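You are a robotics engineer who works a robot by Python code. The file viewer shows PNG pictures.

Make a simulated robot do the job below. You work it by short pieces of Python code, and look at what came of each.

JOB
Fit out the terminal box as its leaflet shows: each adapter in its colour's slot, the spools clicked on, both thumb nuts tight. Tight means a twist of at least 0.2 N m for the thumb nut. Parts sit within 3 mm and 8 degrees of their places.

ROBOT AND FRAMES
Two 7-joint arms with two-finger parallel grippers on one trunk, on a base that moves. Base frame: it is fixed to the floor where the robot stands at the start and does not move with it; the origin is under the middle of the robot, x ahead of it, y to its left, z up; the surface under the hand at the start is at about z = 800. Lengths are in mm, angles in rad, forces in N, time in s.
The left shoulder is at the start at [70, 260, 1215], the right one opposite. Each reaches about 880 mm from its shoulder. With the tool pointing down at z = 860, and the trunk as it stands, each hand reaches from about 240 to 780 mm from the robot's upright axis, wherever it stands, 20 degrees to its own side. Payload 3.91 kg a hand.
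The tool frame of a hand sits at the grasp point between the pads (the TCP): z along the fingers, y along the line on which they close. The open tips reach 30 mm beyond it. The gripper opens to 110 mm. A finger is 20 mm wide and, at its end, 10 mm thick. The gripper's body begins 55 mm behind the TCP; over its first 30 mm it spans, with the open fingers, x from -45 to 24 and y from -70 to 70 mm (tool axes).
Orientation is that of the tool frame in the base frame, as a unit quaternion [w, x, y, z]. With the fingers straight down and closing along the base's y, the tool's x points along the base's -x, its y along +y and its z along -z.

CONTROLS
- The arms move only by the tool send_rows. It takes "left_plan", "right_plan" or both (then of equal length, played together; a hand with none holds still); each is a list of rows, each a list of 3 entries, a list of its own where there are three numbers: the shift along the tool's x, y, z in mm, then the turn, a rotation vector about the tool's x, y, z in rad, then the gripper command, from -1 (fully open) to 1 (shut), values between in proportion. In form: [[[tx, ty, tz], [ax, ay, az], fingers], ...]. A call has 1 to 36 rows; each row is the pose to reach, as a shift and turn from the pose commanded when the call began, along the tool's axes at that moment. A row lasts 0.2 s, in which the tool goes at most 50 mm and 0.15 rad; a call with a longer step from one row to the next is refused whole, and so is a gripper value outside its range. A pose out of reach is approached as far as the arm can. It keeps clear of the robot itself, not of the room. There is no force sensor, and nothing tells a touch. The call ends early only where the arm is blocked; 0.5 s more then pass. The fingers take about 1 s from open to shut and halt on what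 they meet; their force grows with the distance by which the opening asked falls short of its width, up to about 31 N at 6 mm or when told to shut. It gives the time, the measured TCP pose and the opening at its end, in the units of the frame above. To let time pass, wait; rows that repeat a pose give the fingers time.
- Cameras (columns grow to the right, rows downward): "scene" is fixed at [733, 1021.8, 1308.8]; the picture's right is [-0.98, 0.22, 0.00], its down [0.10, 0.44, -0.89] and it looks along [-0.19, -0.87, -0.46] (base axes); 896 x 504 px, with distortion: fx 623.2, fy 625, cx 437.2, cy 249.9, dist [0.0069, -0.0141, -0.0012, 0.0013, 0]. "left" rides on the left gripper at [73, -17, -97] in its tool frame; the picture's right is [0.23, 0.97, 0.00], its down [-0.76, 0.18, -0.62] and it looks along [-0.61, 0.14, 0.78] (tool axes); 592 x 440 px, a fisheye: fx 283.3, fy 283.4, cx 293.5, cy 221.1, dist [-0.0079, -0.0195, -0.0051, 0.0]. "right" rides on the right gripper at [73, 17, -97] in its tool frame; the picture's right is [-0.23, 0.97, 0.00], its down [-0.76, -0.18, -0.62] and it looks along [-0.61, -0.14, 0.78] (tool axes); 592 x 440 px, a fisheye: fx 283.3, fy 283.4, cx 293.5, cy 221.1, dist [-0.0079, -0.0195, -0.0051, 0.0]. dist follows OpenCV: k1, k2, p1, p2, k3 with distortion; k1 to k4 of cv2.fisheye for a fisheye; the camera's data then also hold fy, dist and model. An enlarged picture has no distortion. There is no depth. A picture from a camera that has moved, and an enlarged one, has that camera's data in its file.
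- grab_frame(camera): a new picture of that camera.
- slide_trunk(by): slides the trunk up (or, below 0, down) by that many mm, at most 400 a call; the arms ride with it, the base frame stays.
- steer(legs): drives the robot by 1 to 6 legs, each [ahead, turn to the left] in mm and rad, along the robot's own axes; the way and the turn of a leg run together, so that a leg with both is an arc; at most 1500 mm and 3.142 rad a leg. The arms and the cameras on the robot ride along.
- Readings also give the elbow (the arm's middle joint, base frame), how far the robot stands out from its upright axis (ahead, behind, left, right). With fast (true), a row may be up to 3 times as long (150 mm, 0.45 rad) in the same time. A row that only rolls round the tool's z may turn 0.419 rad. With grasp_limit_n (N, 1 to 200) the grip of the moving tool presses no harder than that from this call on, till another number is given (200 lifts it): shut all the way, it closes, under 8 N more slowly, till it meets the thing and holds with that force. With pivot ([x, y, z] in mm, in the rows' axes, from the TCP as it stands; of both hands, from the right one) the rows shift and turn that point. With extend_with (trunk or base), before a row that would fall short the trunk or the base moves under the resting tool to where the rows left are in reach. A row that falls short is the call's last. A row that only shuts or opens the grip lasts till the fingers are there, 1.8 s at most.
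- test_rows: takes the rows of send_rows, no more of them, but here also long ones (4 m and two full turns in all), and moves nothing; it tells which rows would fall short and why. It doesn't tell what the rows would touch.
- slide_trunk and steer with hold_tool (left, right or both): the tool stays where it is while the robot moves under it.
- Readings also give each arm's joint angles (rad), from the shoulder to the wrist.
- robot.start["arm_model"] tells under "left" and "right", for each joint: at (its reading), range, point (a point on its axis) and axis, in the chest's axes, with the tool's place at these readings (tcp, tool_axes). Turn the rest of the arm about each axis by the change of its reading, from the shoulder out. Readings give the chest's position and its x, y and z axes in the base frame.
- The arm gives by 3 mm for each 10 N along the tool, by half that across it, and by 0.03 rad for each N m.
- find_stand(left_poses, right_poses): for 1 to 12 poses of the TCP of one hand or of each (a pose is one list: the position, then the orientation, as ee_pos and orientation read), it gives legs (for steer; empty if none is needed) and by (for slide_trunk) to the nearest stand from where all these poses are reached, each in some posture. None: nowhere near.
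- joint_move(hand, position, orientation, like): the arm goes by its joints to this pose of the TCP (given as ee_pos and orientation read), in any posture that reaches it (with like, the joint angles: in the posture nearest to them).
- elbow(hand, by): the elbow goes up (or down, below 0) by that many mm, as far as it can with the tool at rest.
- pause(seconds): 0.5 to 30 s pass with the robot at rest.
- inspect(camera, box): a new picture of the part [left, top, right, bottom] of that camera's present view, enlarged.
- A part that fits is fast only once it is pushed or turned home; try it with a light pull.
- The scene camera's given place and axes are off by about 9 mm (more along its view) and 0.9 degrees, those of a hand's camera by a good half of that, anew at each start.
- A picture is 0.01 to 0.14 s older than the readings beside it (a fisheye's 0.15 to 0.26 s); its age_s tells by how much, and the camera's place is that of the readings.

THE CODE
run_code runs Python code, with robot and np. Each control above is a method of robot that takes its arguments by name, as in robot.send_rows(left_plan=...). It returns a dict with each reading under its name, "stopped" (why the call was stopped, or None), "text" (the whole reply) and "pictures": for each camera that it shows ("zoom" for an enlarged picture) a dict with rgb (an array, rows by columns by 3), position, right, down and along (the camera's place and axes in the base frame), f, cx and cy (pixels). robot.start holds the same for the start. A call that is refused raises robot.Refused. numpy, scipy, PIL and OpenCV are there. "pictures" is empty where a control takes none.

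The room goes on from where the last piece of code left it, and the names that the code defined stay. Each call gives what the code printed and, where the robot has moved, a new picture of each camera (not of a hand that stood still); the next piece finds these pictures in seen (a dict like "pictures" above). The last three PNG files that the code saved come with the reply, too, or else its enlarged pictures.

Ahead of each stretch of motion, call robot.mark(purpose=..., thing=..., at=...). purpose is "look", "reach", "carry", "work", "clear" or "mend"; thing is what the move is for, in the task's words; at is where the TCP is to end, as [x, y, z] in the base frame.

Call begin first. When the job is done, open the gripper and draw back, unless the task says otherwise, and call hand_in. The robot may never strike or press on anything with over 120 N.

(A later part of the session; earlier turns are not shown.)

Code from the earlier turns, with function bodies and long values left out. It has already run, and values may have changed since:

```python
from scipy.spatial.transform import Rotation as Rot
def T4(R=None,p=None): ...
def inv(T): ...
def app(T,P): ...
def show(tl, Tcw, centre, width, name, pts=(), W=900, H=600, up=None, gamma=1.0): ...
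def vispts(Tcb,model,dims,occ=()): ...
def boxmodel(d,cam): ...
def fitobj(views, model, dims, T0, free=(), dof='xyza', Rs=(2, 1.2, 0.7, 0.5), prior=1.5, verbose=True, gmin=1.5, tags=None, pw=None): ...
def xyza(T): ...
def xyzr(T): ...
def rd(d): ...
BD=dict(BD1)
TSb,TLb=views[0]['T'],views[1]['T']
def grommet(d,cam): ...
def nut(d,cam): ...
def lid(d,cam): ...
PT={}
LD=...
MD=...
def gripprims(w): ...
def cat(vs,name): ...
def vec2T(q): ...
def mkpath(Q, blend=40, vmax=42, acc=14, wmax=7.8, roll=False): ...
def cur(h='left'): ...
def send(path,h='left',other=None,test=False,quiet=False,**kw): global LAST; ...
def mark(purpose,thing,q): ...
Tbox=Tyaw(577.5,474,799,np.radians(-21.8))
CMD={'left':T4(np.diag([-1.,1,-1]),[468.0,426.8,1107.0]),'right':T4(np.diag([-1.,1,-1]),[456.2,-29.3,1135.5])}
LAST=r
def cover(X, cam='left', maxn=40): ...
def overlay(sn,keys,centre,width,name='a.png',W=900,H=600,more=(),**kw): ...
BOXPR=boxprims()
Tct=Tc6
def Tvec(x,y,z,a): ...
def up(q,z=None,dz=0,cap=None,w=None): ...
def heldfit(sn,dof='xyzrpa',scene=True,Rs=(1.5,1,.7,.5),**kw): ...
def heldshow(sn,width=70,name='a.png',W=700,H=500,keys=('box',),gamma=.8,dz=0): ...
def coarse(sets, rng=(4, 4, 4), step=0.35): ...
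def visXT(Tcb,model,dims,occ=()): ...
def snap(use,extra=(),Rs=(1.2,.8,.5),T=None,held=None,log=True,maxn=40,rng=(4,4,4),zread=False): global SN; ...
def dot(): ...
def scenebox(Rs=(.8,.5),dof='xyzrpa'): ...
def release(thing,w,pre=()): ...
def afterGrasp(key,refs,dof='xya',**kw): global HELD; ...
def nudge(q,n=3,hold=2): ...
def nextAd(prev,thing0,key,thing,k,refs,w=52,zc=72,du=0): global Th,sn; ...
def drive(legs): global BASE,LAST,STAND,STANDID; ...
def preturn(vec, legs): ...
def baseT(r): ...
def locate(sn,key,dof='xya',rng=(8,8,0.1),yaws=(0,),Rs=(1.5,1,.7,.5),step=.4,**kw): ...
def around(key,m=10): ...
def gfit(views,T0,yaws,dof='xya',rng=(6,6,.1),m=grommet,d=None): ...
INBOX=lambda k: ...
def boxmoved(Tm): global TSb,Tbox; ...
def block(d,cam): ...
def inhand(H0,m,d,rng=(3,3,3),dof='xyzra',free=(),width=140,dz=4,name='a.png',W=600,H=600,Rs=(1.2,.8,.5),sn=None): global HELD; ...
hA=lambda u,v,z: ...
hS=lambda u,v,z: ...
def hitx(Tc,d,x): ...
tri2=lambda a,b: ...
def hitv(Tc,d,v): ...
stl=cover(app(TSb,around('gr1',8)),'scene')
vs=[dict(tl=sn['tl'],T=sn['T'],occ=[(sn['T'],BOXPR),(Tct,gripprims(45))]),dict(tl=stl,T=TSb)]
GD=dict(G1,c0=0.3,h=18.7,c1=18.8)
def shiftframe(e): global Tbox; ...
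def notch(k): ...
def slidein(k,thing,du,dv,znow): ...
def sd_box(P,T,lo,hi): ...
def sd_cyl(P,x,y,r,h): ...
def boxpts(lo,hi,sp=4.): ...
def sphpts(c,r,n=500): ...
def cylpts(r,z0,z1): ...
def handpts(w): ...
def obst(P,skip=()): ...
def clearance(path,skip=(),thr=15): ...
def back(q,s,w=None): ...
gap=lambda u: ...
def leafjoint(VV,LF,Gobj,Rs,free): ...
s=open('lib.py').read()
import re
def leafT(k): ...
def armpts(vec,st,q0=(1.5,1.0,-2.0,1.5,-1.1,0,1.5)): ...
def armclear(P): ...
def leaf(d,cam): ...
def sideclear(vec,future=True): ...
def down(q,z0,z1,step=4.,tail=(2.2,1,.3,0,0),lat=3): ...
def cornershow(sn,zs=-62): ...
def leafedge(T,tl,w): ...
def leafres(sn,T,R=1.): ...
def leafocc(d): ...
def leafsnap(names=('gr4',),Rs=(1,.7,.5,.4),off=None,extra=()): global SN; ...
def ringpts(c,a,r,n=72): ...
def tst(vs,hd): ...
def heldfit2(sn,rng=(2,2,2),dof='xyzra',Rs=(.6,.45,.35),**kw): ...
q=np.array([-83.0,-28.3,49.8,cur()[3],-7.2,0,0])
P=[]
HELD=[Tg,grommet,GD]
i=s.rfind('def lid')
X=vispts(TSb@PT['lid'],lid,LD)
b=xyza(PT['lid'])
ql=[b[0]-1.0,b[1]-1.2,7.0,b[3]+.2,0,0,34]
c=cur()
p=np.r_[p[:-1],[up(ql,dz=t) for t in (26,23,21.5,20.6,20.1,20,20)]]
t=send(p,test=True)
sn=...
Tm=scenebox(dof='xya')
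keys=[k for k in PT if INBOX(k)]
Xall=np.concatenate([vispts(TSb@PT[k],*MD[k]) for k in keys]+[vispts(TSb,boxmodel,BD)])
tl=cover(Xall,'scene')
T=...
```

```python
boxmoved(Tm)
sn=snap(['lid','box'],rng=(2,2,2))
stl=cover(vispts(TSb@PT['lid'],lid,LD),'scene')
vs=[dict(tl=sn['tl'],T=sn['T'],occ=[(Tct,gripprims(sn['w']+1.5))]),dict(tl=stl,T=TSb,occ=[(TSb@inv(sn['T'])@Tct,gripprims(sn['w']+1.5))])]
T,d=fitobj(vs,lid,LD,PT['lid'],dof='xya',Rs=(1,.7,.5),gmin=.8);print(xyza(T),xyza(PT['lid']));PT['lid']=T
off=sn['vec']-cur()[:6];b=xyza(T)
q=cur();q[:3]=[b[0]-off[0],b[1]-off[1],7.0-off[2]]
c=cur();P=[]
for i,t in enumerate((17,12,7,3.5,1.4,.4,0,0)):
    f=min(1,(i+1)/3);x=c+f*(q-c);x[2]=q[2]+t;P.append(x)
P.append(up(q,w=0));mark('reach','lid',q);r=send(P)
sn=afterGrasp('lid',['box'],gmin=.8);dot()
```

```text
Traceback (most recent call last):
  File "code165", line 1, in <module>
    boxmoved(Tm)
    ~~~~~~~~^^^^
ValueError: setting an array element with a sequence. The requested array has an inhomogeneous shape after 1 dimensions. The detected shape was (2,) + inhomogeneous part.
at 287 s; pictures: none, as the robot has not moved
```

```python
print([type(x) for x in Tm]);Tm=[x for x in Tm if isinstance(x,np.ndarray) and x.shape==(4,4)][0];print(xyza(Tm))
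boxmoved(Tm)
sn=snap(['lid','box'],rng=(2,2,2))
stl=cover(vispts(TSb@PT['lid'],lid,LD),'scene')
vs=[dict(tl=sn['tl'],T=sn['T'],occ=[(Tct,gripprims(sn['w']+1.5))]),dict(tl=stl,T=TSb,occ=[(TSb@inv(sn['T'])@Tct,gripprims(sn['w']+1.5))])]
T,d=fitobj(vs,lid,LD,PT['lid'],dof='xya',Rs=(1,.7,.5),gmin=.8);print(xyza(T),xyza(PT['lid']));PT['lid']=T
off=sn['vec']-cur()[:6];b=xyza(T)
q=cur();q[:3]=[b[0]-off[0],b[1]-off[1],7.0-off[2]];print(q-cur())
c=cur();P=[]
for i,t in enumerate((17,12,7,3.5,1.4,.4,0,0)):
    f=min(1,(i+1)/3);x=c+f*(q-c);x[2]=q[2]+t;P.append(x)
P.append(up(q,w=0))
if np.abs((q-c)[:2]).max()<3:
    mark('reach','lid',q);r=send(P)
    sn=afterGrasp('lid',['box'],gmin=.8)
dot()
```

```text
[<class 'numpy.ndarray'>, <class 'list'>]
[-0.1   0.62  0.   -0.12]
snap 20 tiles sc 1.04 n 514/960 med 0.087 inl 0.75 | seen [230.3    0.99  26.49  -0.32   0.17   0.11] | seen-cmd [ 0.35  0.62 -0.51 -0.51  0.17  0.11]
n [349, 529] of [437, 544] med 0.051 inl 0.86
[230.94   1.56   0.    -0.  ] [230.95   1.57   0.    -0.01]
[  0.64   0.56 -19.49   0.     0.     0.     0.  ]
t 289.3 stop None | read [232.26   1.08   7.39  -0.33   0.13   0.19] w 13.4 | read-cmd [ 1.66  0.15 -0.12 -0.52  0.13  0.19] | q [ 1.49  0.79 -2.01  0.96 -1.12  0.23  0.08] chest z 1230.9
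snap 21 tiles sc 1.41 n 124/495 med 0.039 inl 0.96 | seen [231.67   2.27   7.12  -0.26   0.34   0.29] | seen-cmd [ 1.08  1.34 -0.38 -0.45  0.34  0.29]
n [311] of [409] med 0.098 inl 0.71
part [231.4    1.48   0.     0.09] was [230.94   1.56   0.    -0.  ] in tool [-0.83 -0.23 37.12] width 13.4
at 289 s; pictures: scene, left, z.png
```

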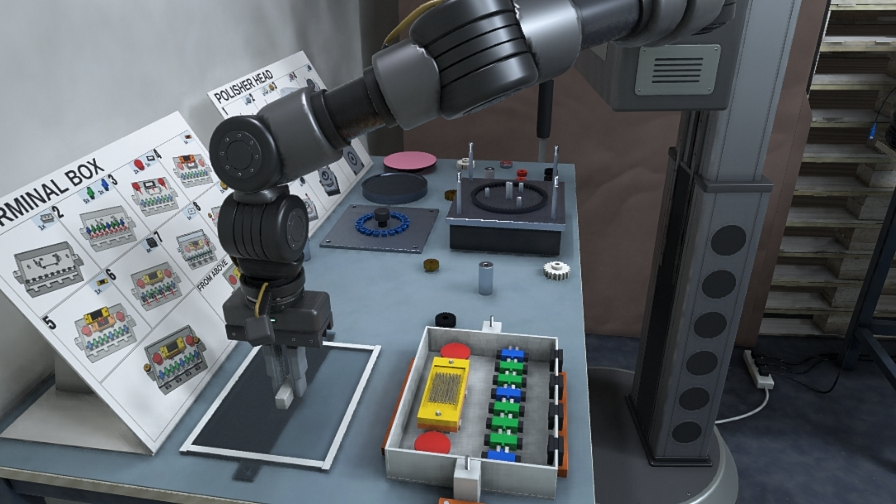

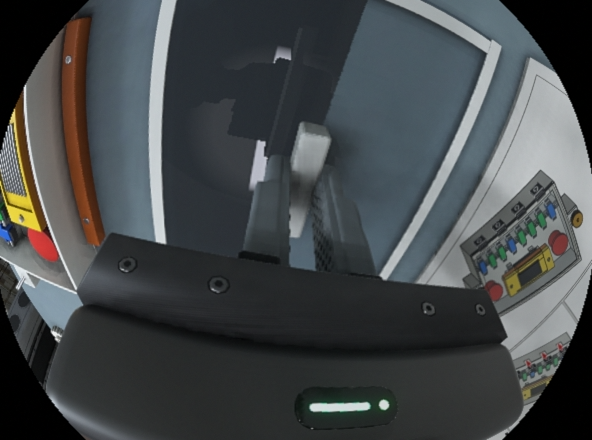

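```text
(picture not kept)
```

```python
H=HELD[0];c=cur()
q=np.array([-1.0+.3,-1.2+.8,7.1+61.5-.8,c[3],0,0,0])
p=mkpath([c,up(c,79),up(q,79),up(q,dz=5.5)],28,36,11)
p=np.r_[p[:-1],[up(q,dz=t) for t in (5,3,1.6,.7,.25,.05,0,0,0)]];print(p[:,[0,2]].round(1).T)
t=send(p,test=True)
if 'every row' in t['text']:
    mark('carry','lid',up(q,48.5));r=send(p)
    sn=snap(['box'],held=HELD,rng=(3,3,3))
    Th=heldfit(sn,dof='xyzrpa',gmin=.8)
dot()
```

```text
[[230.6 230.6 230.6 212.4 178.  143.5 109.   74.6  41.   15.7   0.8  -0.7  -0.7  -0.7  -0.7  -0.7  -0.7  -0.7  -0.7  -0.7]
 [ 12.6  27.7  52.9  77.9  79.   79.   79.   79.   79.   79.   77.9  72.8  70.8  69.4  68.5  68.   67.8  67.8  67.8  67.8]]
20 rows; every row is in reach
t 293.4 stop None | read [ 0.66  1.17 68.49 -0.33  0.1   0.35] w 13.4 | read-cmd [ 1.36  1.57  0.69 -0.52  0.1   0.35] | q [ 1.68  1.49 -1.94  1.9  -1.33 -0.07  0.25] chest z 1231.1
snap 23 tiles sc 0.44 n 258/524 med 0.042 inl 0.88 | seen [ 0.17  2.59 68.72 -0.32  0.09  0.49] | seen-cmd [ 0.87  2.99  0.92 -0.51  0.09  0.49]
n [283, 492] of [403, 509] med 0.093 inl 0.87
held at [ 0.15  1.69 61.06  0.03  0.3   0.03] expected [-0.12  1.77 61.6  -0.25  0.2   0.03]
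at 293 s; pictures: scene, left, z.png
```

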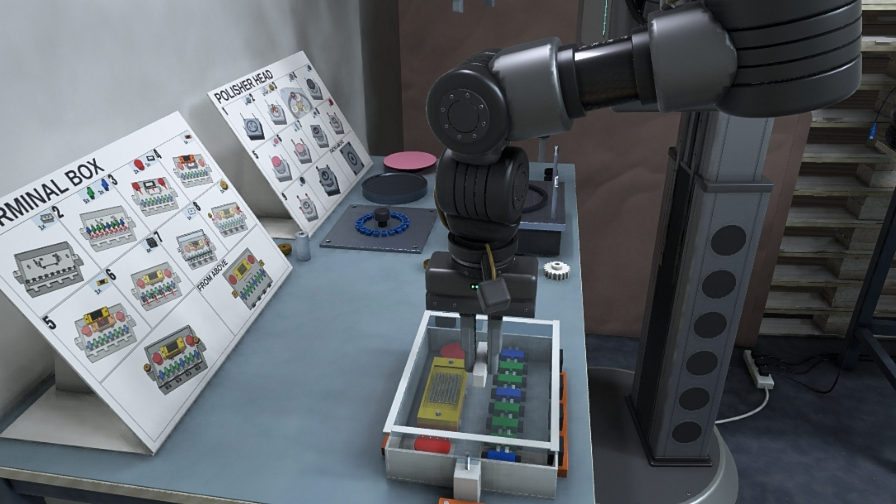

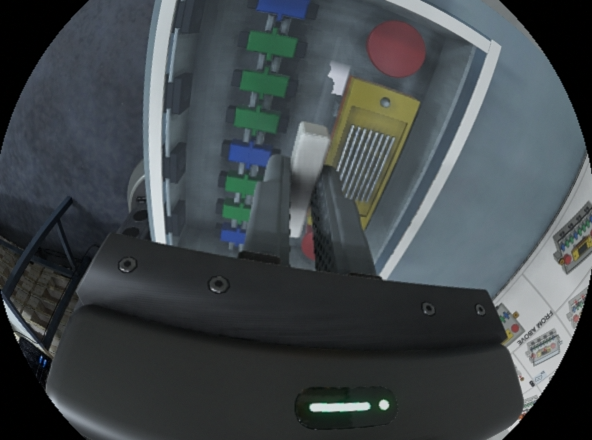

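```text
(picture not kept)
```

```python
def tabshow(Th,sn=None,name='a.png'):
    ims=[]
    for P in ([0,122,55],[0,-122,55]):
        tl=cover(app(TSb,np.array(P)+np.array([[a,0,b] for a in (-16,16) for b in (-14,14)])),'scene')
        ims.append(show(tl,TSb,P,50,None,[vispts(TSb@Th,lid,LD),vispts(TSb,boxmodel,BD)],600,600,gamma=.9))
    cat(ims,name);dot()
T2,_=fitobj(sn['vs'][:1],lid,LD,Th,dof='xyzrpa',Rs=(.8,.5),gmin=.8);print('hand only',xyzr(T2))
T3,_=fitobj(sn['vs'][1:],lid,LD,Th,dof='xyzrpa',Rs=(.8,.5),gmin=.8);print('scene only',xyzr(T3))
tabshow(Th)
```

```text
n [283] of [404] med 0.029 inl 0.79
hand only [ 0.1   1.9  61.   -0.35  0.14  0.  ]
n [489] of [506] med 0.028 inl 0.98
scene only [ 0.24  0.77 60.47 -0.09  0.23 -0.02]
at 293 s; pictures: a.png, z.png
```

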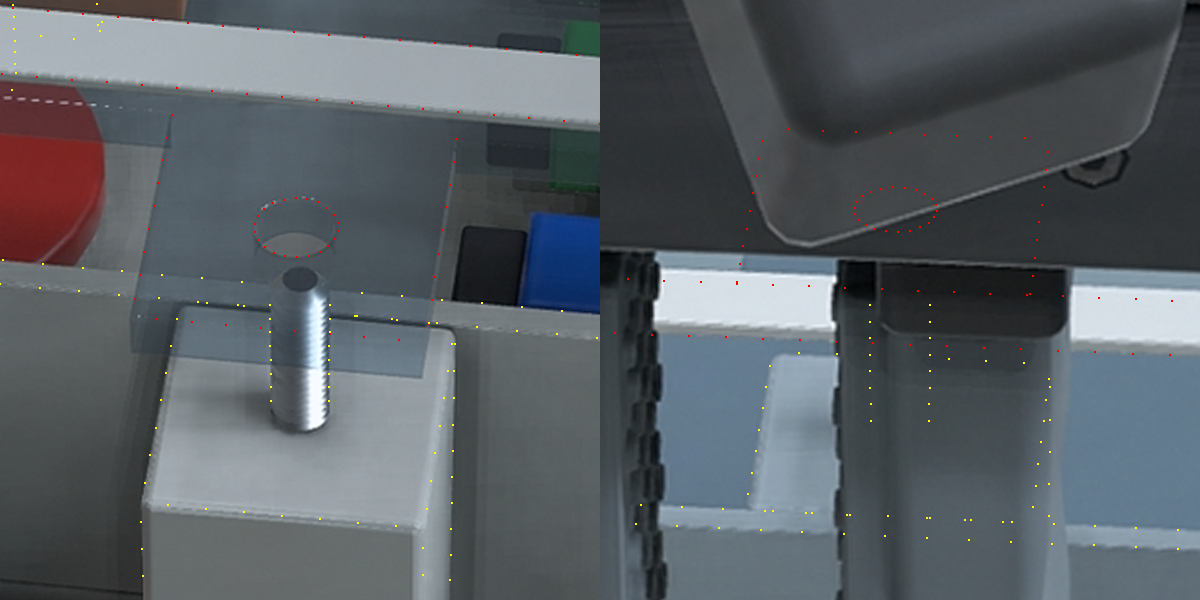

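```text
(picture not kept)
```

```python
c=cur();q=c+[-.15,-1.25,0,0,0,0,0];P=[]
for i,dz in enumerate((.3,1,2.2,3.8,5.6,7.4,8.6,9)):
    f=min(1,(i+1)/2);x=c+f*(q-c);x[2]=c[2]-dz;P.append(x)
r=send(P)
def scenelid(T0,rng=(1.5,1.5,4),dof='xyzrpa'):
    Tt=inv(Tbox)@CMD['left'];oc=[(TSb@Tt,gripprims(LAST['left_width']+1.5))]
    X,Tn=visXT(TSb@T0,lid,LD,oc);tl=cover(X,'scene');sh=coarse([(tl,X,Tn,TSb[:3,:3])],rng,.25)
    T,_=fitobj([dict(tl=tl,T=TSb,occ=oc)],lid,LD,T4(p=sh)@T0,dof=dof,Rs=(1,.7,.5),gmin=.8);print('lid',xyzr(T));return T
T=scenelid(Tvec(0,0,53,0),rng=(1.5,.1,4))
if T[2,3]<53.5 and abs(xyzr(T)[3])<.8:
    c=cur();h=T[2,3]-41.4;r=send([up(c,dz=-x) for x in (2,5,h-3.5,h-1.5,h,h+.9,h+1.2,h+1.2)])
    T=scenelid(Tvec(0,0,41.4,0),rng=(1.5,.1,2))
tabshow(T)
```

```text
t 295.1 stop None | read [ 2.21  0.49 58.19 -0.33  0.1   0.35] w 13.4 | read-cmd [ 3.06  2.14 -0.61 -0.52  0.1   0.35] | q [ 1.65  1.48 -1.95  1.9  -1.29 -0.09  0.25] chest z 1231.1
n [484] of [509] med 0.029 inl 0.97
lid [ 0.24  0.19 51.46 -0.07  0.25 -0.01]
t 296.8 stop None | read [ 1.08 -0.2  48.19 -0.17  0.29  0.22] w 13.4 | read-cmd [ 1.93  1.45  0.64 -0.36  0.29  0.22] | q [ 1.62  1.48 -1.96  1.89 -1.25 -0.1   0.24] chest z 1231.2
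n [455] of [466] med 0.024 inl 0.97
lid [ 0.04 -0.47 41.43  0.05 -0.02 -0.02]
at 297 s; pictures: scene, left, a.png, z.png
```

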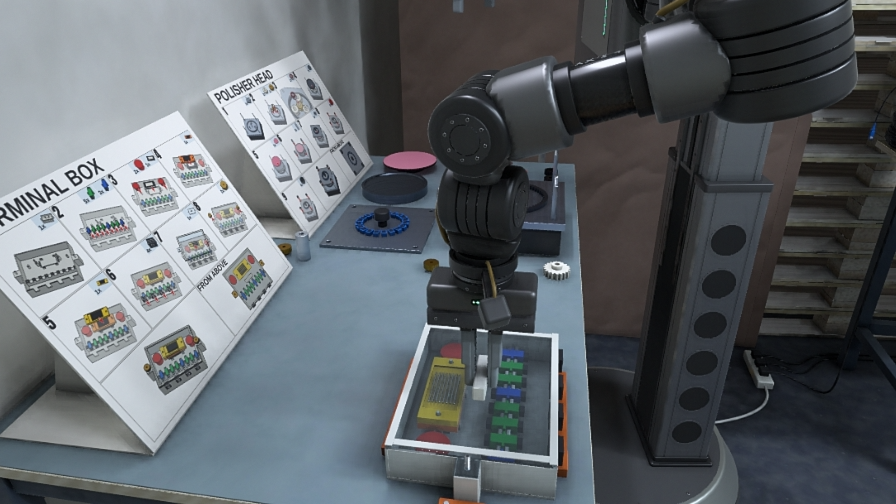

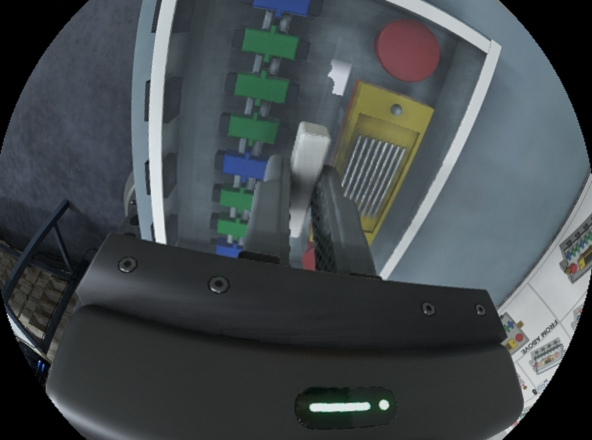

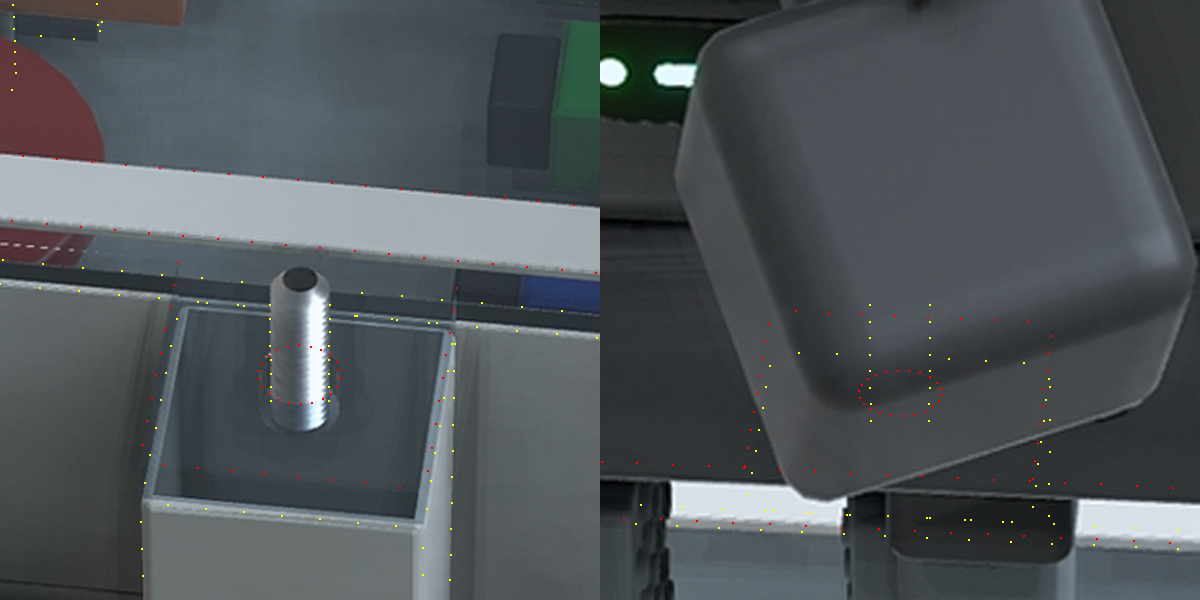

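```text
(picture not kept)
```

```python
print(MD['nut1'][0].__name__,rd(MD['nut1'][1]),rd(MD['nut2'][1]));i=s.rfind('def '+MD['nut1'][0].__name__);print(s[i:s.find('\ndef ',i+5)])
b=xyza(PT['nut1']);qn=[b[0]-.5,b[1]-.5,3.2,70,0,0,42]
PT['in_lid']=Tvec(0,0,41.4,0);MD['in_lid']=(lid,LD)
c=up(cur(),dz=1,w=30)
p=mkpath([c,up(c,82),up(qn,74),up(qn,dz=26)],26)
p=np.r_[p[:-1],[up(qn,dz=t) for t in (25.5,22.5,21,20.3,20,20)]]
t=send(p,test=True);print(clearance(p[3:],thr=25),clearance([qn],thr=25))
if 'every row' in t['text']:
    release('lid',30,pre=[up(cur(),dz=1)])
    mark('reach','thumb nut',qn);r=send(p)
    sn=snap(['nut1'],rng=(4,4,.1),extra=[around('nut1',6)]);overlay(sn,['nut1'],PT['nut1'][:3,3]+[0,0,8],50,'a.png',700,600)
dot()
```

```text
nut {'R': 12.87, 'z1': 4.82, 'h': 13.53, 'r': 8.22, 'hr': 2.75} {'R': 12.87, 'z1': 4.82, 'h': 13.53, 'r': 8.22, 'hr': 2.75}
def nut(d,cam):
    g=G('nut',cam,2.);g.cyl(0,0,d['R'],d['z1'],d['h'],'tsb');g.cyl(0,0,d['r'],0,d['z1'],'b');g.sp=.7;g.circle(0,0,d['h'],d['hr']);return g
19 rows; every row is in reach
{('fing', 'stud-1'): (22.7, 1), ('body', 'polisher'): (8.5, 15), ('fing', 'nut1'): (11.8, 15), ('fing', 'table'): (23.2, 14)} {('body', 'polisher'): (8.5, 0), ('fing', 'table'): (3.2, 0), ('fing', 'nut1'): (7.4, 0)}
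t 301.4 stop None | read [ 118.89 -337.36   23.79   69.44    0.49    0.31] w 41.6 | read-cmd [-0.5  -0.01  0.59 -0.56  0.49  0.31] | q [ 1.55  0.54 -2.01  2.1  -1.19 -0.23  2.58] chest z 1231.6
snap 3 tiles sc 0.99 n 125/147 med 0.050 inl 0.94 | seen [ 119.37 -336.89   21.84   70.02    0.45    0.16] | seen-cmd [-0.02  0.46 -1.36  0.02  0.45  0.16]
at 301 s; pictures: scene, left, a.png, z.png
```

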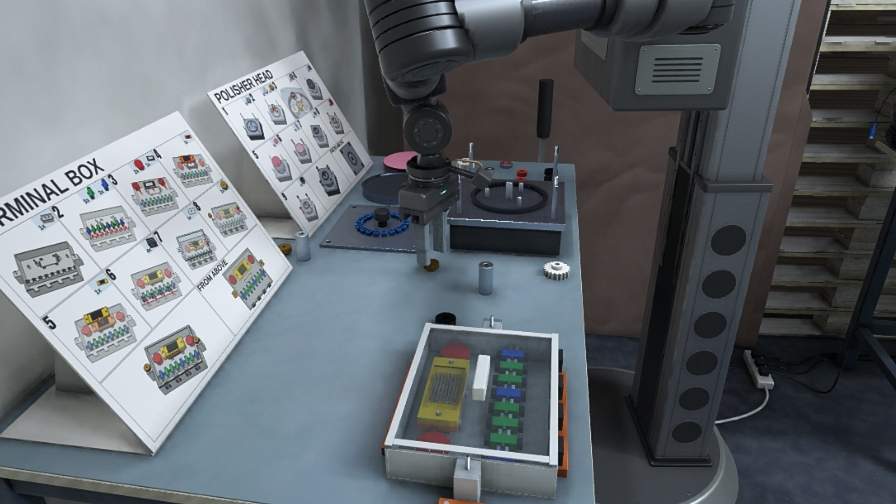

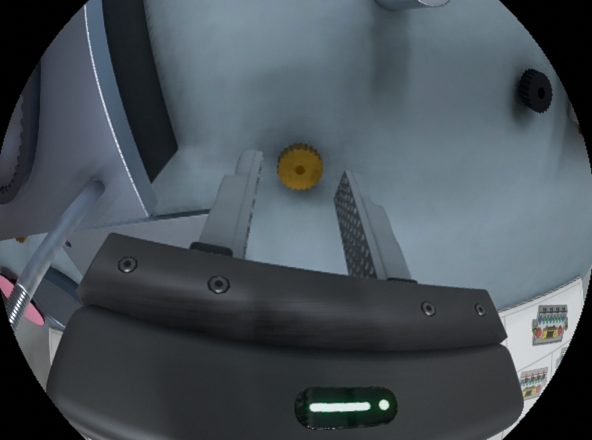

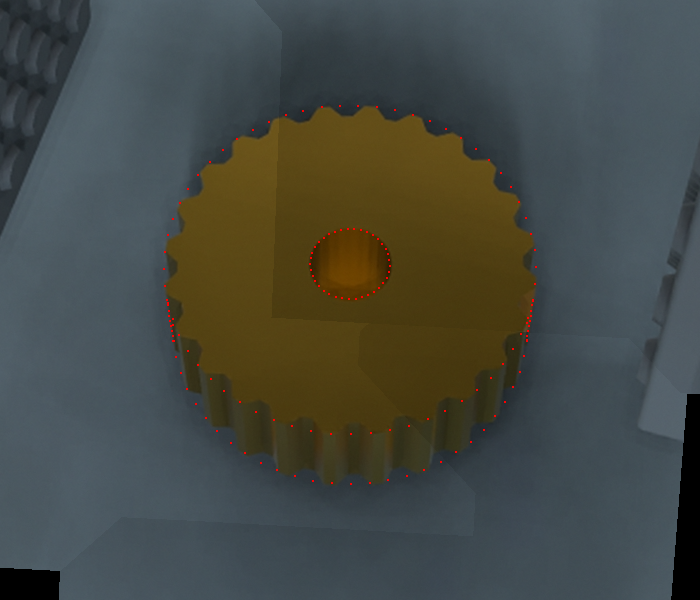

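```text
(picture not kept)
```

```python
print(re.findall(r'def (\w+)\(',s))
for nm in ('def finger','def gripprims'):
    i=s.rfind(nm)
    if i>0: print(s[i:s.find('\ndef ',i+5)])
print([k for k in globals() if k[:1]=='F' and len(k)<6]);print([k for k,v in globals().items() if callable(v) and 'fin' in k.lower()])
tl=cover(app(TSb,np.array([119,-337,25])+np.array([[a,0,b] for a in (-35,0,35) for b in (-25,0,35)])),'scene')
Tt=vec2T(cur());Pf=np.concatenate([boxpts((-10,21.5,5),(10,31.5,30),2.)*[1,sg,1] for sg in (1,-1)])
Pf=Pf[((np.abs(Pf[:,0])==10)*1+((np.abs(Pf[:,1])==21.5)|(np.abs(Pf[:,1])==31.5))*1+((Pf[:,2]==5)|(Pf[:,2]==30))*1)>=2]
show(tl,TSb,[119,-337,28],90,'a.png',[app(TSb@Tt,Pf),vispts(TSb@PT['nut1'],*MD['nut1'])],1000,800,gamma=.8);dot()
```

```text
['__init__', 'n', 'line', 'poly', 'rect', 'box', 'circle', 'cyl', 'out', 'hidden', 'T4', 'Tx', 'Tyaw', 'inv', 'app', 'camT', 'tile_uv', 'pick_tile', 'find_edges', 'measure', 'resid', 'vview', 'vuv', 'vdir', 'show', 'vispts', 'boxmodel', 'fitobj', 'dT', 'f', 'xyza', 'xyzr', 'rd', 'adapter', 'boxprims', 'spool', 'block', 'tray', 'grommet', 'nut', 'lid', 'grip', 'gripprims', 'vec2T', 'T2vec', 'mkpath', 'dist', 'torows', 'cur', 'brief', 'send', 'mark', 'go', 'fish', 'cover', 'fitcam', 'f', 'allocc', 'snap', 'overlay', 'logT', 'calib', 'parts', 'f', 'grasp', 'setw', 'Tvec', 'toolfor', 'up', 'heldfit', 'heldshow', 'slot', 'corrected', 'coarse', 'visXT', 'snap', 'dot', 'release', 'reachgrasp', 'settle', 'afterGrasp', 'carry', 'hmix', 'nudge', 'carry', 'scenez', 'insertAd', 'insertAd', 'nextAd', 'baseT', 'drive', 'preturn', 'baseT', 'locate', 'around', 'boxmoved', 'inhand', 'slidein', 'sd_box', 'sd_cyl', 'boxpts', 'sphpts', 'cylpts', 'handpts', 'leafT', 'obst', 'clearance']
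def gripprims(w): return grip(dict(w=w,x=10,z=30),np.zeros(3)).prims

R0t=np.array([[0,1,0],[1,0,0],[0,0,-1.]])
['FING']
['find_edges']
at 301 s; pictures: a.png, z.png
```

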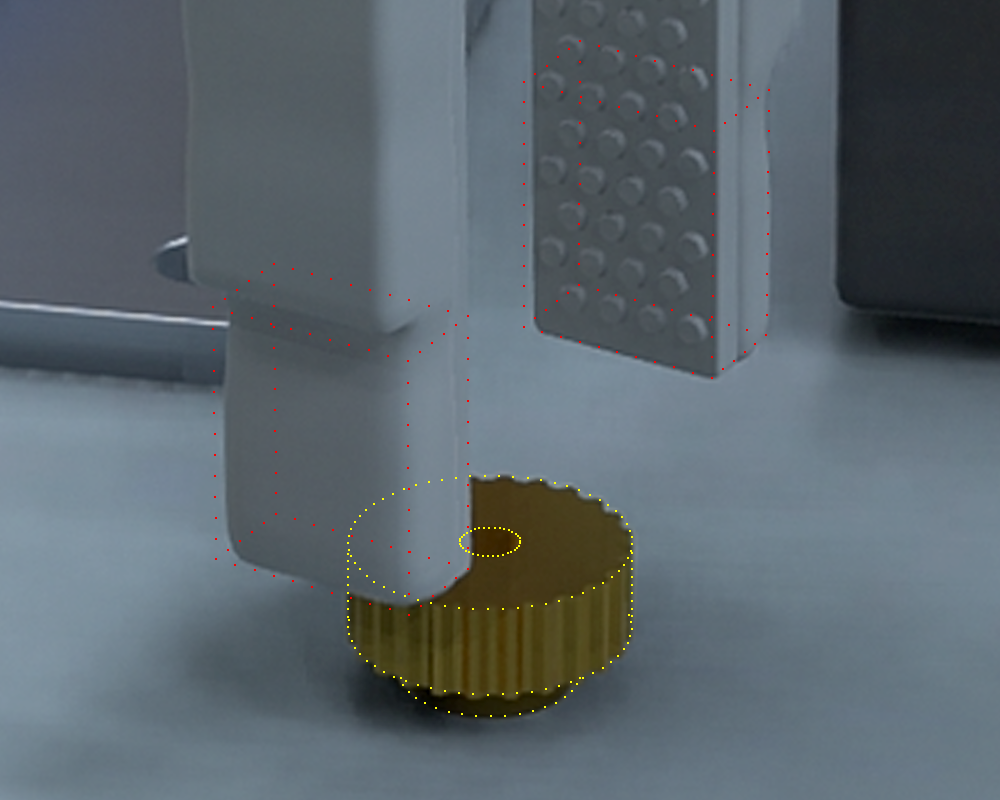

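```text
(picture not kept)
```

```python
c=cur();q=c+[.85,0,0,0,0,0,0];q[2]=3.6;P=[]
for i,t in enumerate((17,12,7,3.5,1.4,.4,0,0)):
    f=min(1,(i+1)/3);x=c+f*(q-c);x[2]=q[2]+t;P.append(x)
P.append(up(q,w=0));mark('reach','thumb nut',q);r=send(P)
T0=PT.pop('nut1');ND=MD['nut1'][1]
H0=inv(vec2T([T0[0,3],T0[1,3],3.2,70,.4,.2,0]))@T0;print(H0[:3,3])
sn=inhand(H0,nut,ND,rng=(2,2,.1),dof='xy',width=50,dz=10,Rs=(.8,.5));dot()
```

```text
t 303.7 stop None | read [ 119.6  -336.98    2.89   69.44    0.49    0.31] w 22.1 | read-cmd [-0.64  0.38 -0.71 -0.56  0.49  0.31] | q [ 1.52  0.53 -2.04  2.05 -1.15 -0.26  2.55] chest z 1231.6
[-0.02  0.01 33.2 ]
n [77] of [93] med 0.087 inl 0.99
in tool [-0.09  0.08 33.2 ] as upright [ -0.23  -0.42 -70.02]
at 304 s; pictures: scene, left, a.png, z.png
```

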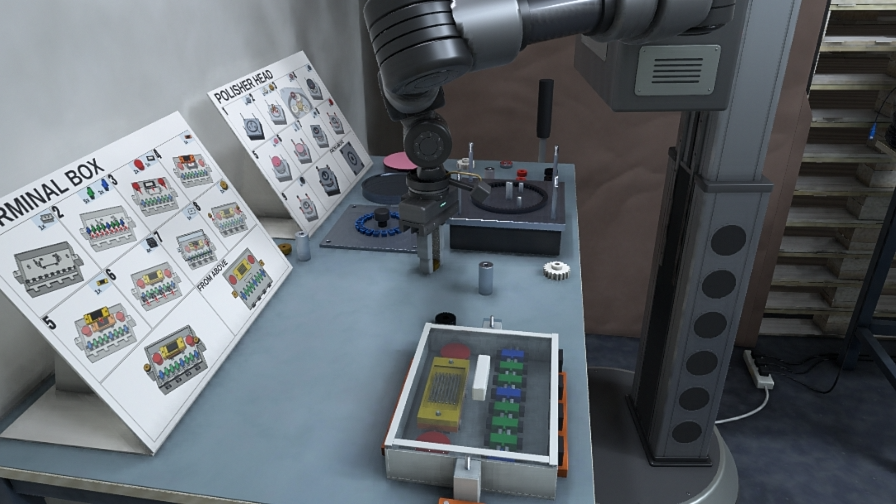

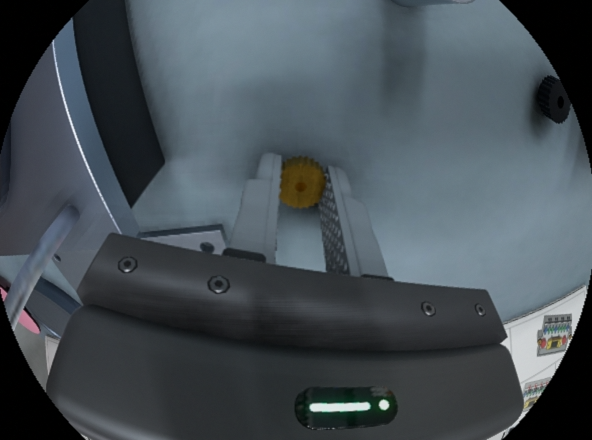

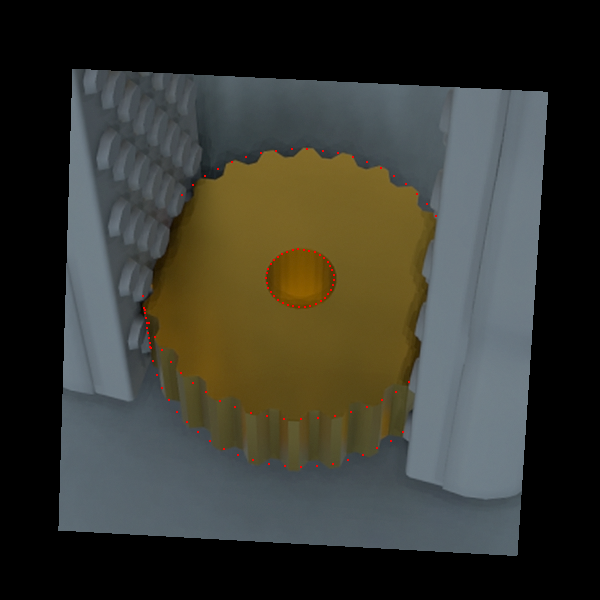

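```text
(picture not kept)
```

```python
c=cur();q=np.array([-.9,122-1.8,3.2+61.5-.6,172,0,0,0])
p=mkpath([c,up(c,76),up(q,76),up(q,dz=5.5)],[28,9],40,12)
p=np.r_[p[:-1],[up(q,dz=t) for t in (4.6,2.8,1.5,.7,.25,.05,0,0,0)]];print(len(p));print(p[:,[0,1,2,3]].round(0).T)
t=send(p,test=True);print(clearance(p[2:],thr=15,skip=('nut1',)))
if 'every row' in t['text']:
    mark('carry','thumb nut',up(q,58));r=send(p)
    sn=snap(['box','in_lid'],held=HELD,rng=(3,3,3))
dot()
```

```text
26
[[ 120.  120.  120.  113.  103.   94.   85.   76.   66.   57.   48.   38.   29.   20.   11.    4.   -0.   -1.   -1.   -1.   -1.   -1.   -1.   -1.   -1.   -1.]
 [-337. -337. -336. -309. -274. -239. -203. -168. -133.  -98.  -63.  -28.    7.   42.   76.  103.  118.  120.  120.  120.  120.  120.  120.  120.  120.  120.]
 [  10.   28.   58.   76.   76.   76.   76.   76.   76.   76.   76.   76.   76.   76.   76.   76.   75.   69.   67.   66.   65.   64.   64.   64.   64.   64.]
 [  70.   70.   70.   76.   84.   92.  100.  108.  115.  123.  131.  139.  147.  155.  162.  168.  172.  172.  172.  172.  172.  172.  172.  172.  172.  172.]]
26 rows; every row is in reach
{('body', 'polisher'): (9.5, 0), ('fing', 'stud1'): (6.1, 21)}
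t 309.0 stop None | read [  2.81 121.64  63.89 171.53   0.14  -0.21] w 22.1 | read-cmd [ 3.71  1.44 -0.21 -0.47  0.14 -0.21] | q [ 1.68  1.45 -1.99  1.39 -1.28  0.07  2.79] chest z 1233.5
snap 15 tiles sc 0.81 n 440/1351 med 0.065 inl 0.89 | seen [  0.45 122.97  63.8  171.67   0.88  -0.25] | seen-cmd [ 1.35  2.77 -0.3  -0.33  0.88 -0.25]
at 309 s; pictures: scene, left, z.png
```

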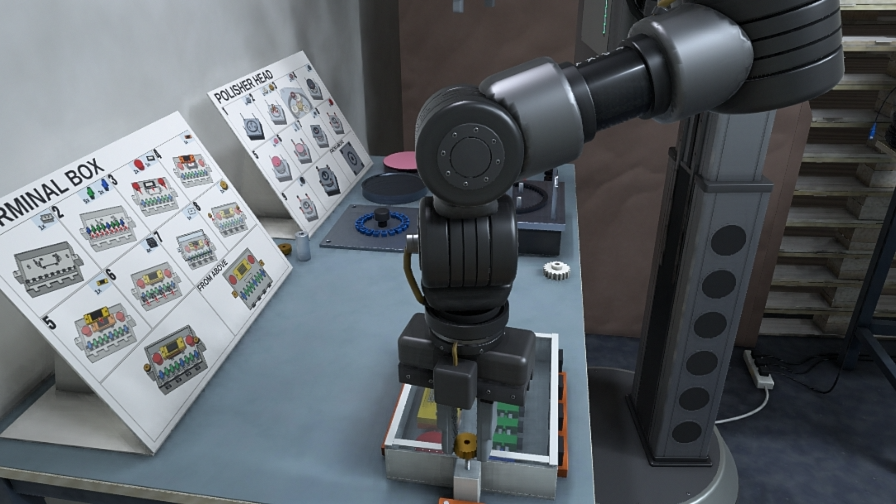

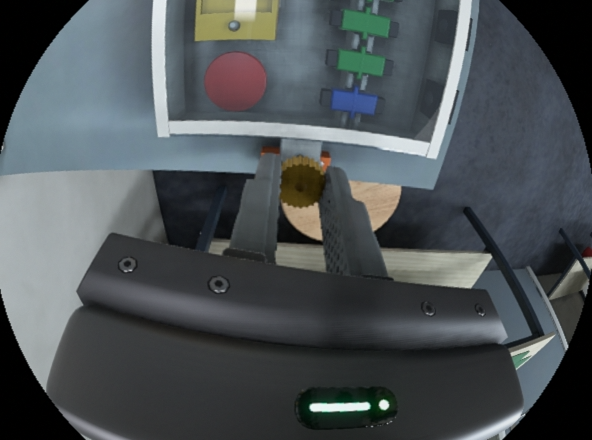

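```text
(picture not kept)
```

```python
Th=heldfit2(sn,rng=(1.6,1.6,1.6),dof='xyz',Rs=(.8,.6,.45),gmin=.8);heldshow(sn,55,'a.png',dz=2,keys=('box',),W=700,H=650);dot()
T,_=fitobj(sn['vs'],nut,ND,Th,dof='xyzrp',Rs=(.5,.4),gmin=.8);print(T[:3,3],'axis',np.degrees(T[:2,2]))
```

```text
n [84, 86] of [94, 97] med 0.057 inl 0.91
held at [  0.47 122.37  61.69   0.16   0.74 101.64] expected [  0.36 123.03  60.6    0.16   0.74 101.64] in tool [ 0.56 -0.12 32.12]
n [83, 82] of [94, 97] med 0.055 inl 0.91
[  0.53 122.43  61.68] axis [0.22 0.13]
at 309 s; pictures: a.png, z.png
```

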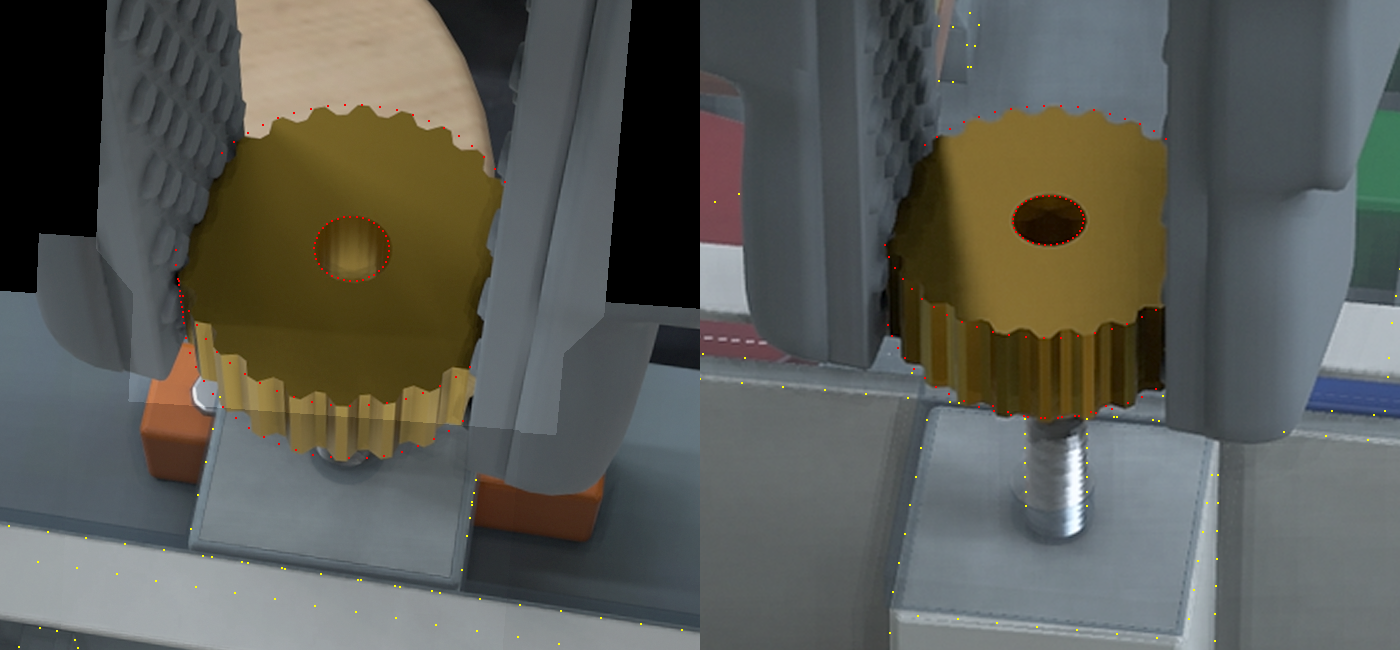

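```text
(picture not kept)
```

```python
HELD[0]=inv(inv(sn['T'])@Tct)@Th
c=cur();q=c+[-.4,-.3,0,0,0,0,0];P=[];NZ0=c[2]-61.7   # cmd z minus nut z
for i,dz in enumerate((.3,1.1,2.4,3.9,5.3,6.5,7.2,7.5,7.5)):
    f=min(1,(i+1)/2);x=c+f*(q-c);x[2]=c[2]-dz;P.append(x)
r=send(P)
def nutz(sv,z0,rz=4,name='a.png',dof='xz'):
    Tt=inv(Tbox)@CMD['left'];Tt[2,3]=z0+2.2;oc=[(TSb@Tt,gripprims(LAST['left_width']+1.5))];T0=Tvec(0,sv,z0,0)
    X,Tn=visXT(TSb@T0,nut,ND,oc);tl=cover(np.r_[X,app(TSb,np.array([[a,sv+b,z] for a in (-16,16) for b in (-14,14) for z in (42,70)]))],'scene');sh=coarse([(tl,X,Tn,TSb[:3,:3])],(1.5,.1,rz),.2)
    T,_=fitobj([dict(tl=tl,T=TSb,occ=oc)],nut,ND,T4(p=sh)@T0,dof=dof,Rs=(.8,.6,.45),gmin=.8,verbose=False);print('nut',T[:3,3],fitobj.info,'| cmd nut z %.2f'%(cur()[2]-NZ0))
    nutz.tl=tl;nutz.im=show(tl,TSb,[0,sv,55],55,name,[vispts(TSb@T,nut,ND,oc)],600,600,gamma=.8);return T
T=nutz(122,55);dot()
```

```text
t 310.9 stop None | read [  2.43 122.35  56.89 171.53   0.14  -0.21] w 22.1 | read-cmd [ 3.73  2.45  0.29 -0.47  0.14 -0.21] | q [ 1.66  1.45 -1.99  1.38 -1.25  0.07  2.79] chest z 1233.5
nut [  0.53 122.    53.8 ] n [85] of [99] med 0.068 inl 0.82 | cmd nut z 54.20
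at 311 s; pictures: scene, left, a.png, z.png
```

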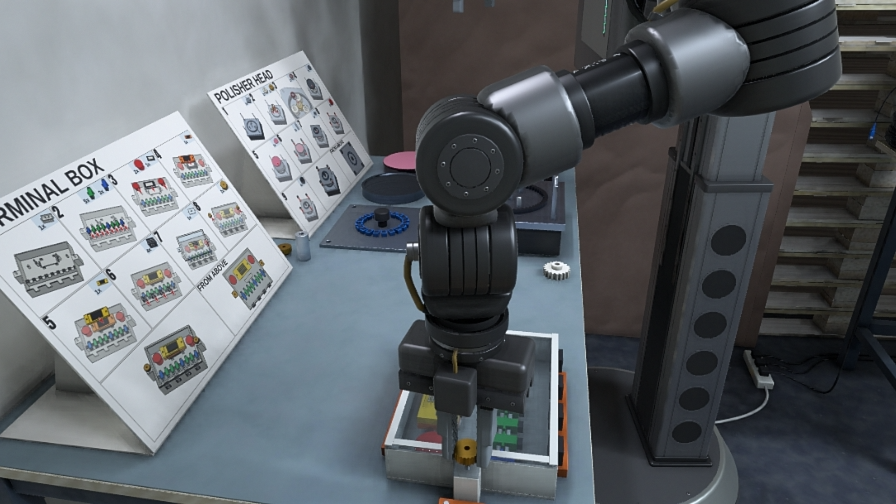

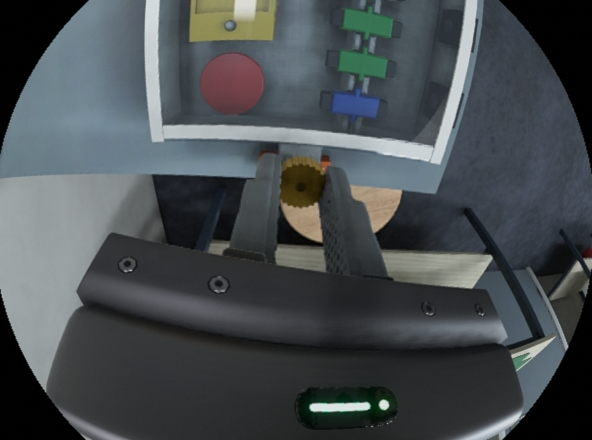

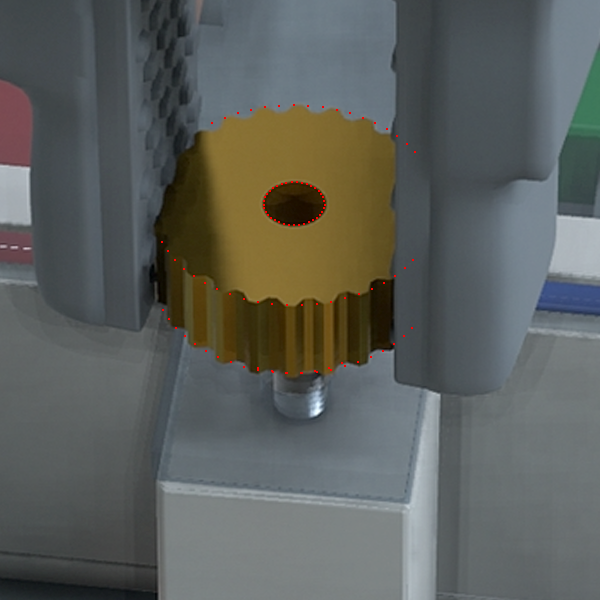

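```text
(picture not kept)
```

```python
c=cur();q=c+[-.35,0,0,0,0,0,0]
r=send([up(q,dz=-x) for x in (.6,1.6,2.6,3.2,3.4,3.4)])
T=nutz(122,52.5);Tm=scenebox(dof='xya');dot()
```

```text
t 312.2 stop None | read [  1.81 122.    53.19 171.79   0.14  -0.21] w 22.1 | read-cmd [ 3.46  2.1  -0.01 -0.21  0.14 -0.21] | q [ 1.65  1.45 -2.    1.38 -1.24  0.07  2.8 ] chest z 1233.5
nut [  0.07 122.    50.92] n [83] of [98] med 0.076 inl 0.84 | cmd nut z 50.80
n [287] of [392] med 0.047 inl 0.97
box moved by [-0.15  0.07  0.    0.    0.   -0.08]
at 312 s; pictures: scene, left, a.png, z.png
```

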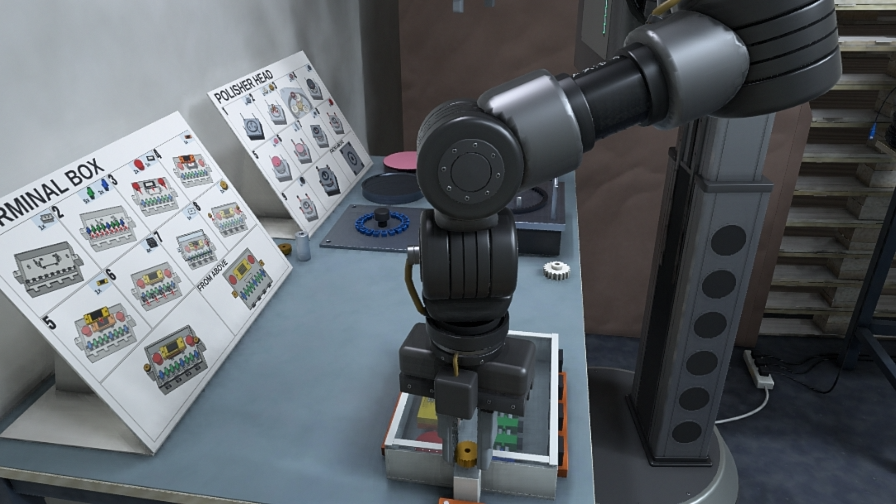

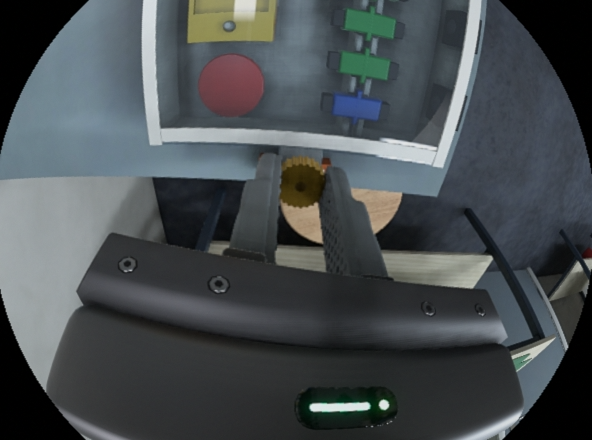

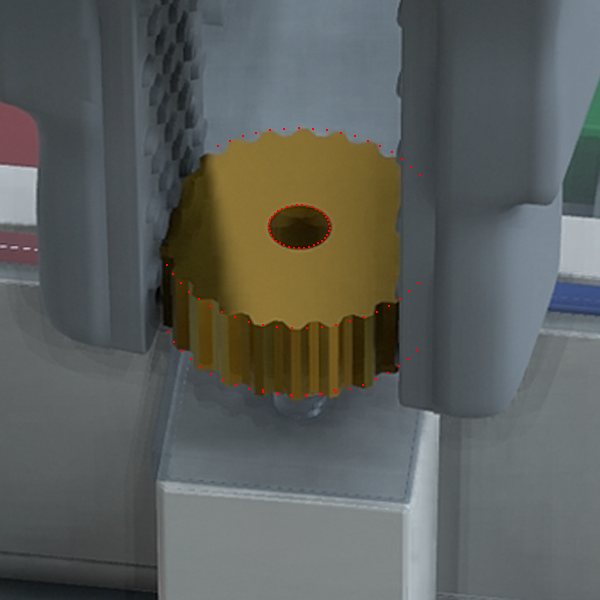

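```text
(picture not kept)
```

```python
def spinpath(a1,dz0=0,dz=0,w=None,step=23.,tail=1):
    c=cur();A=a1-c[3];d=[7,15];n=int(np.ceil((abs(A)-44)/step));d=np.array(d+[(abs(A)-44)/n]*n+[15,7]) if abs(A)>50 else np.ones(max(2,int(np.ceil(abs(A)/10))))
    f=np.cumsum(d)/d.sum();P=np.tile(c,(len(f),1));P[:,3]=c[3]+A*f;P[:,2]+=dz*f+dz0*np.minimum(1,(np.arange(len(f))+1)/2)
    if w is not None: P[:,6]=w
    return P
p=spinpath(-152,dz0=-1.2,dz=-1.3);print(len(p),p[:,3].round());t=send(p,test=True)
if 'every row' in t['text']:
    mark('work','thumb nut',p[-1]);r=send(p);T=nutz(122,49.5)
dot()
```

```text
17 [ 165.  150.  128.  107.   85.   64.   42.   21.   -1.  -22.  -44.  -65.  -87. -108. -130. -145. -152.]
17 rows; left hand would fall short: row 10, 11, 12, 13, 14, 15, 16, 17 (row 10: joint 5, 7 at its end (1 is at the shoulder); short by 2.0 mm and 2.566 rad; another posture of the arm reaches the last pose; with extend_with the robot looks for a place from which the rows are in reach)
at 312 s; pictures: scene, z.png
```

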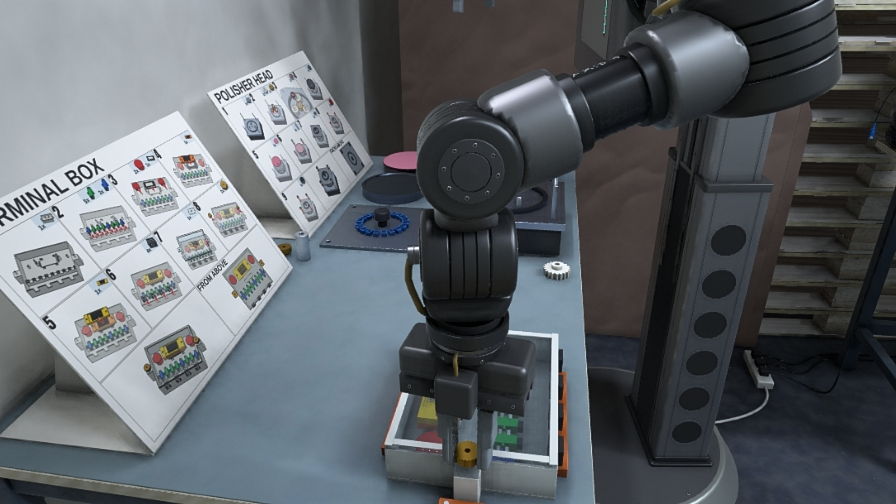

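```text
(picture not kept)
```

```python
def torows(h,path):
    Ti=inv(CMD[h]);rows=[];prev=np.zeros(3)
    for q in path:
        D=Ti@Tbox@vec2T(q);rv=Rot.from_matrix(D[:3,:3]).as_rotvec();a=np.linalg.norm(rv)
        if a>1e-6:
            alt=rv/a*(a-2*np.pi)
            if np.linalg.norm(alt-prev)<np.linalg.norm(rv-prev) and np.linalg.norm(prev)>2: rv=alt
        prev=rv;rows.append([[float(x) for x in D[:3,3]],[float(x) for x in rv],float(np.clip(1-q[6]/55,-1,1))])
    return rows
print(np.round([r_[0]+r_[1] for r_ in torows('left',p)],3)[[0,8,9,16]])
t=send(p,test=True)
if 'every row' in t['text']:
    mark('work','thumb nut',p[-1]);r=send(p);T=nutz(122,49.5)
dot()
```

```text
[[ 0.    0.    0.63  0.    0.    0.12]
 [ 0.    0.    1.89  0.    0.    3.02]
 [ 0.    0.    1.98  0.    0.    3.39]
 [ 0.    0.    2.5  -0.   -0.    5.66]]
17 rows; every row is in reach
t 316.1 stop None | read [   0.34  121.73   51.19 -152.4    -0.32    0.02] w 22.1 | read-cmd [ 1.99  1.83  0.49 -0.4  -0.32  0.02] | q [ 1.72  1.44 -2.1   1.4  -1.2   0.08 -2.84] chest z 1235.6
nut [ -0.31 122.    48.74] n [101] of [112] med 0.068 inl 0.79 | cmd nut z 48.30
at 316 s; pictures: scene, left, a.png, z.png
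```

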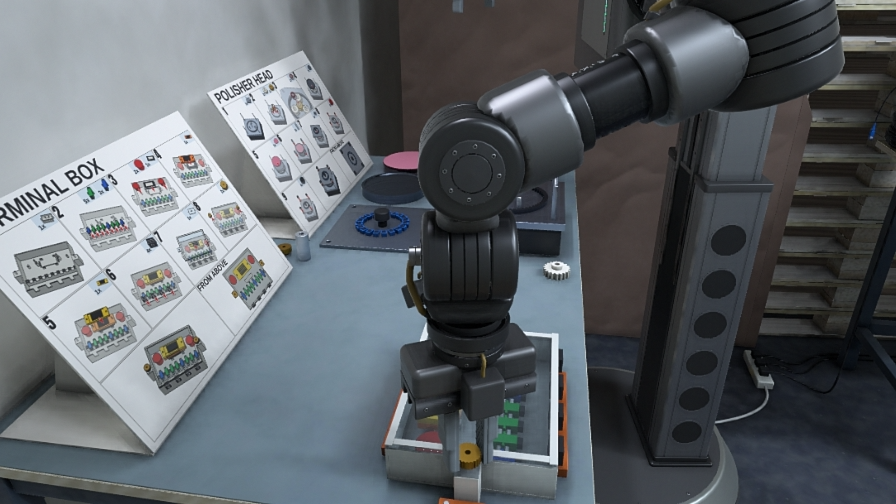

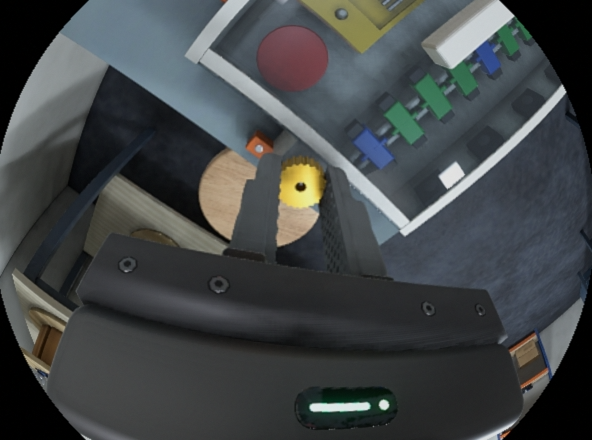

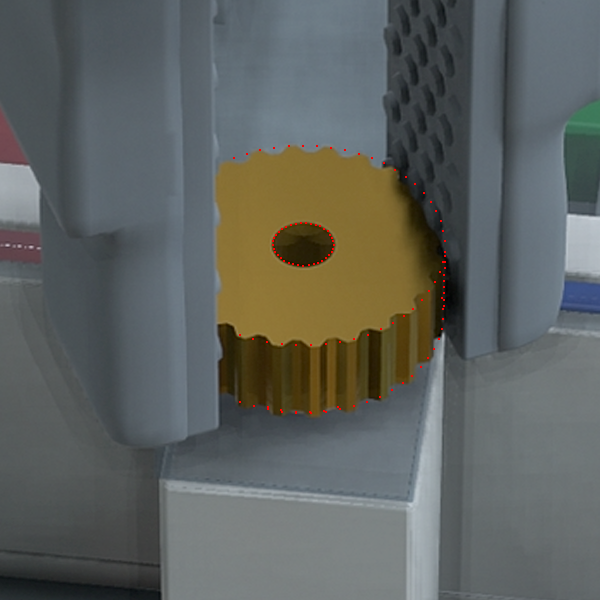

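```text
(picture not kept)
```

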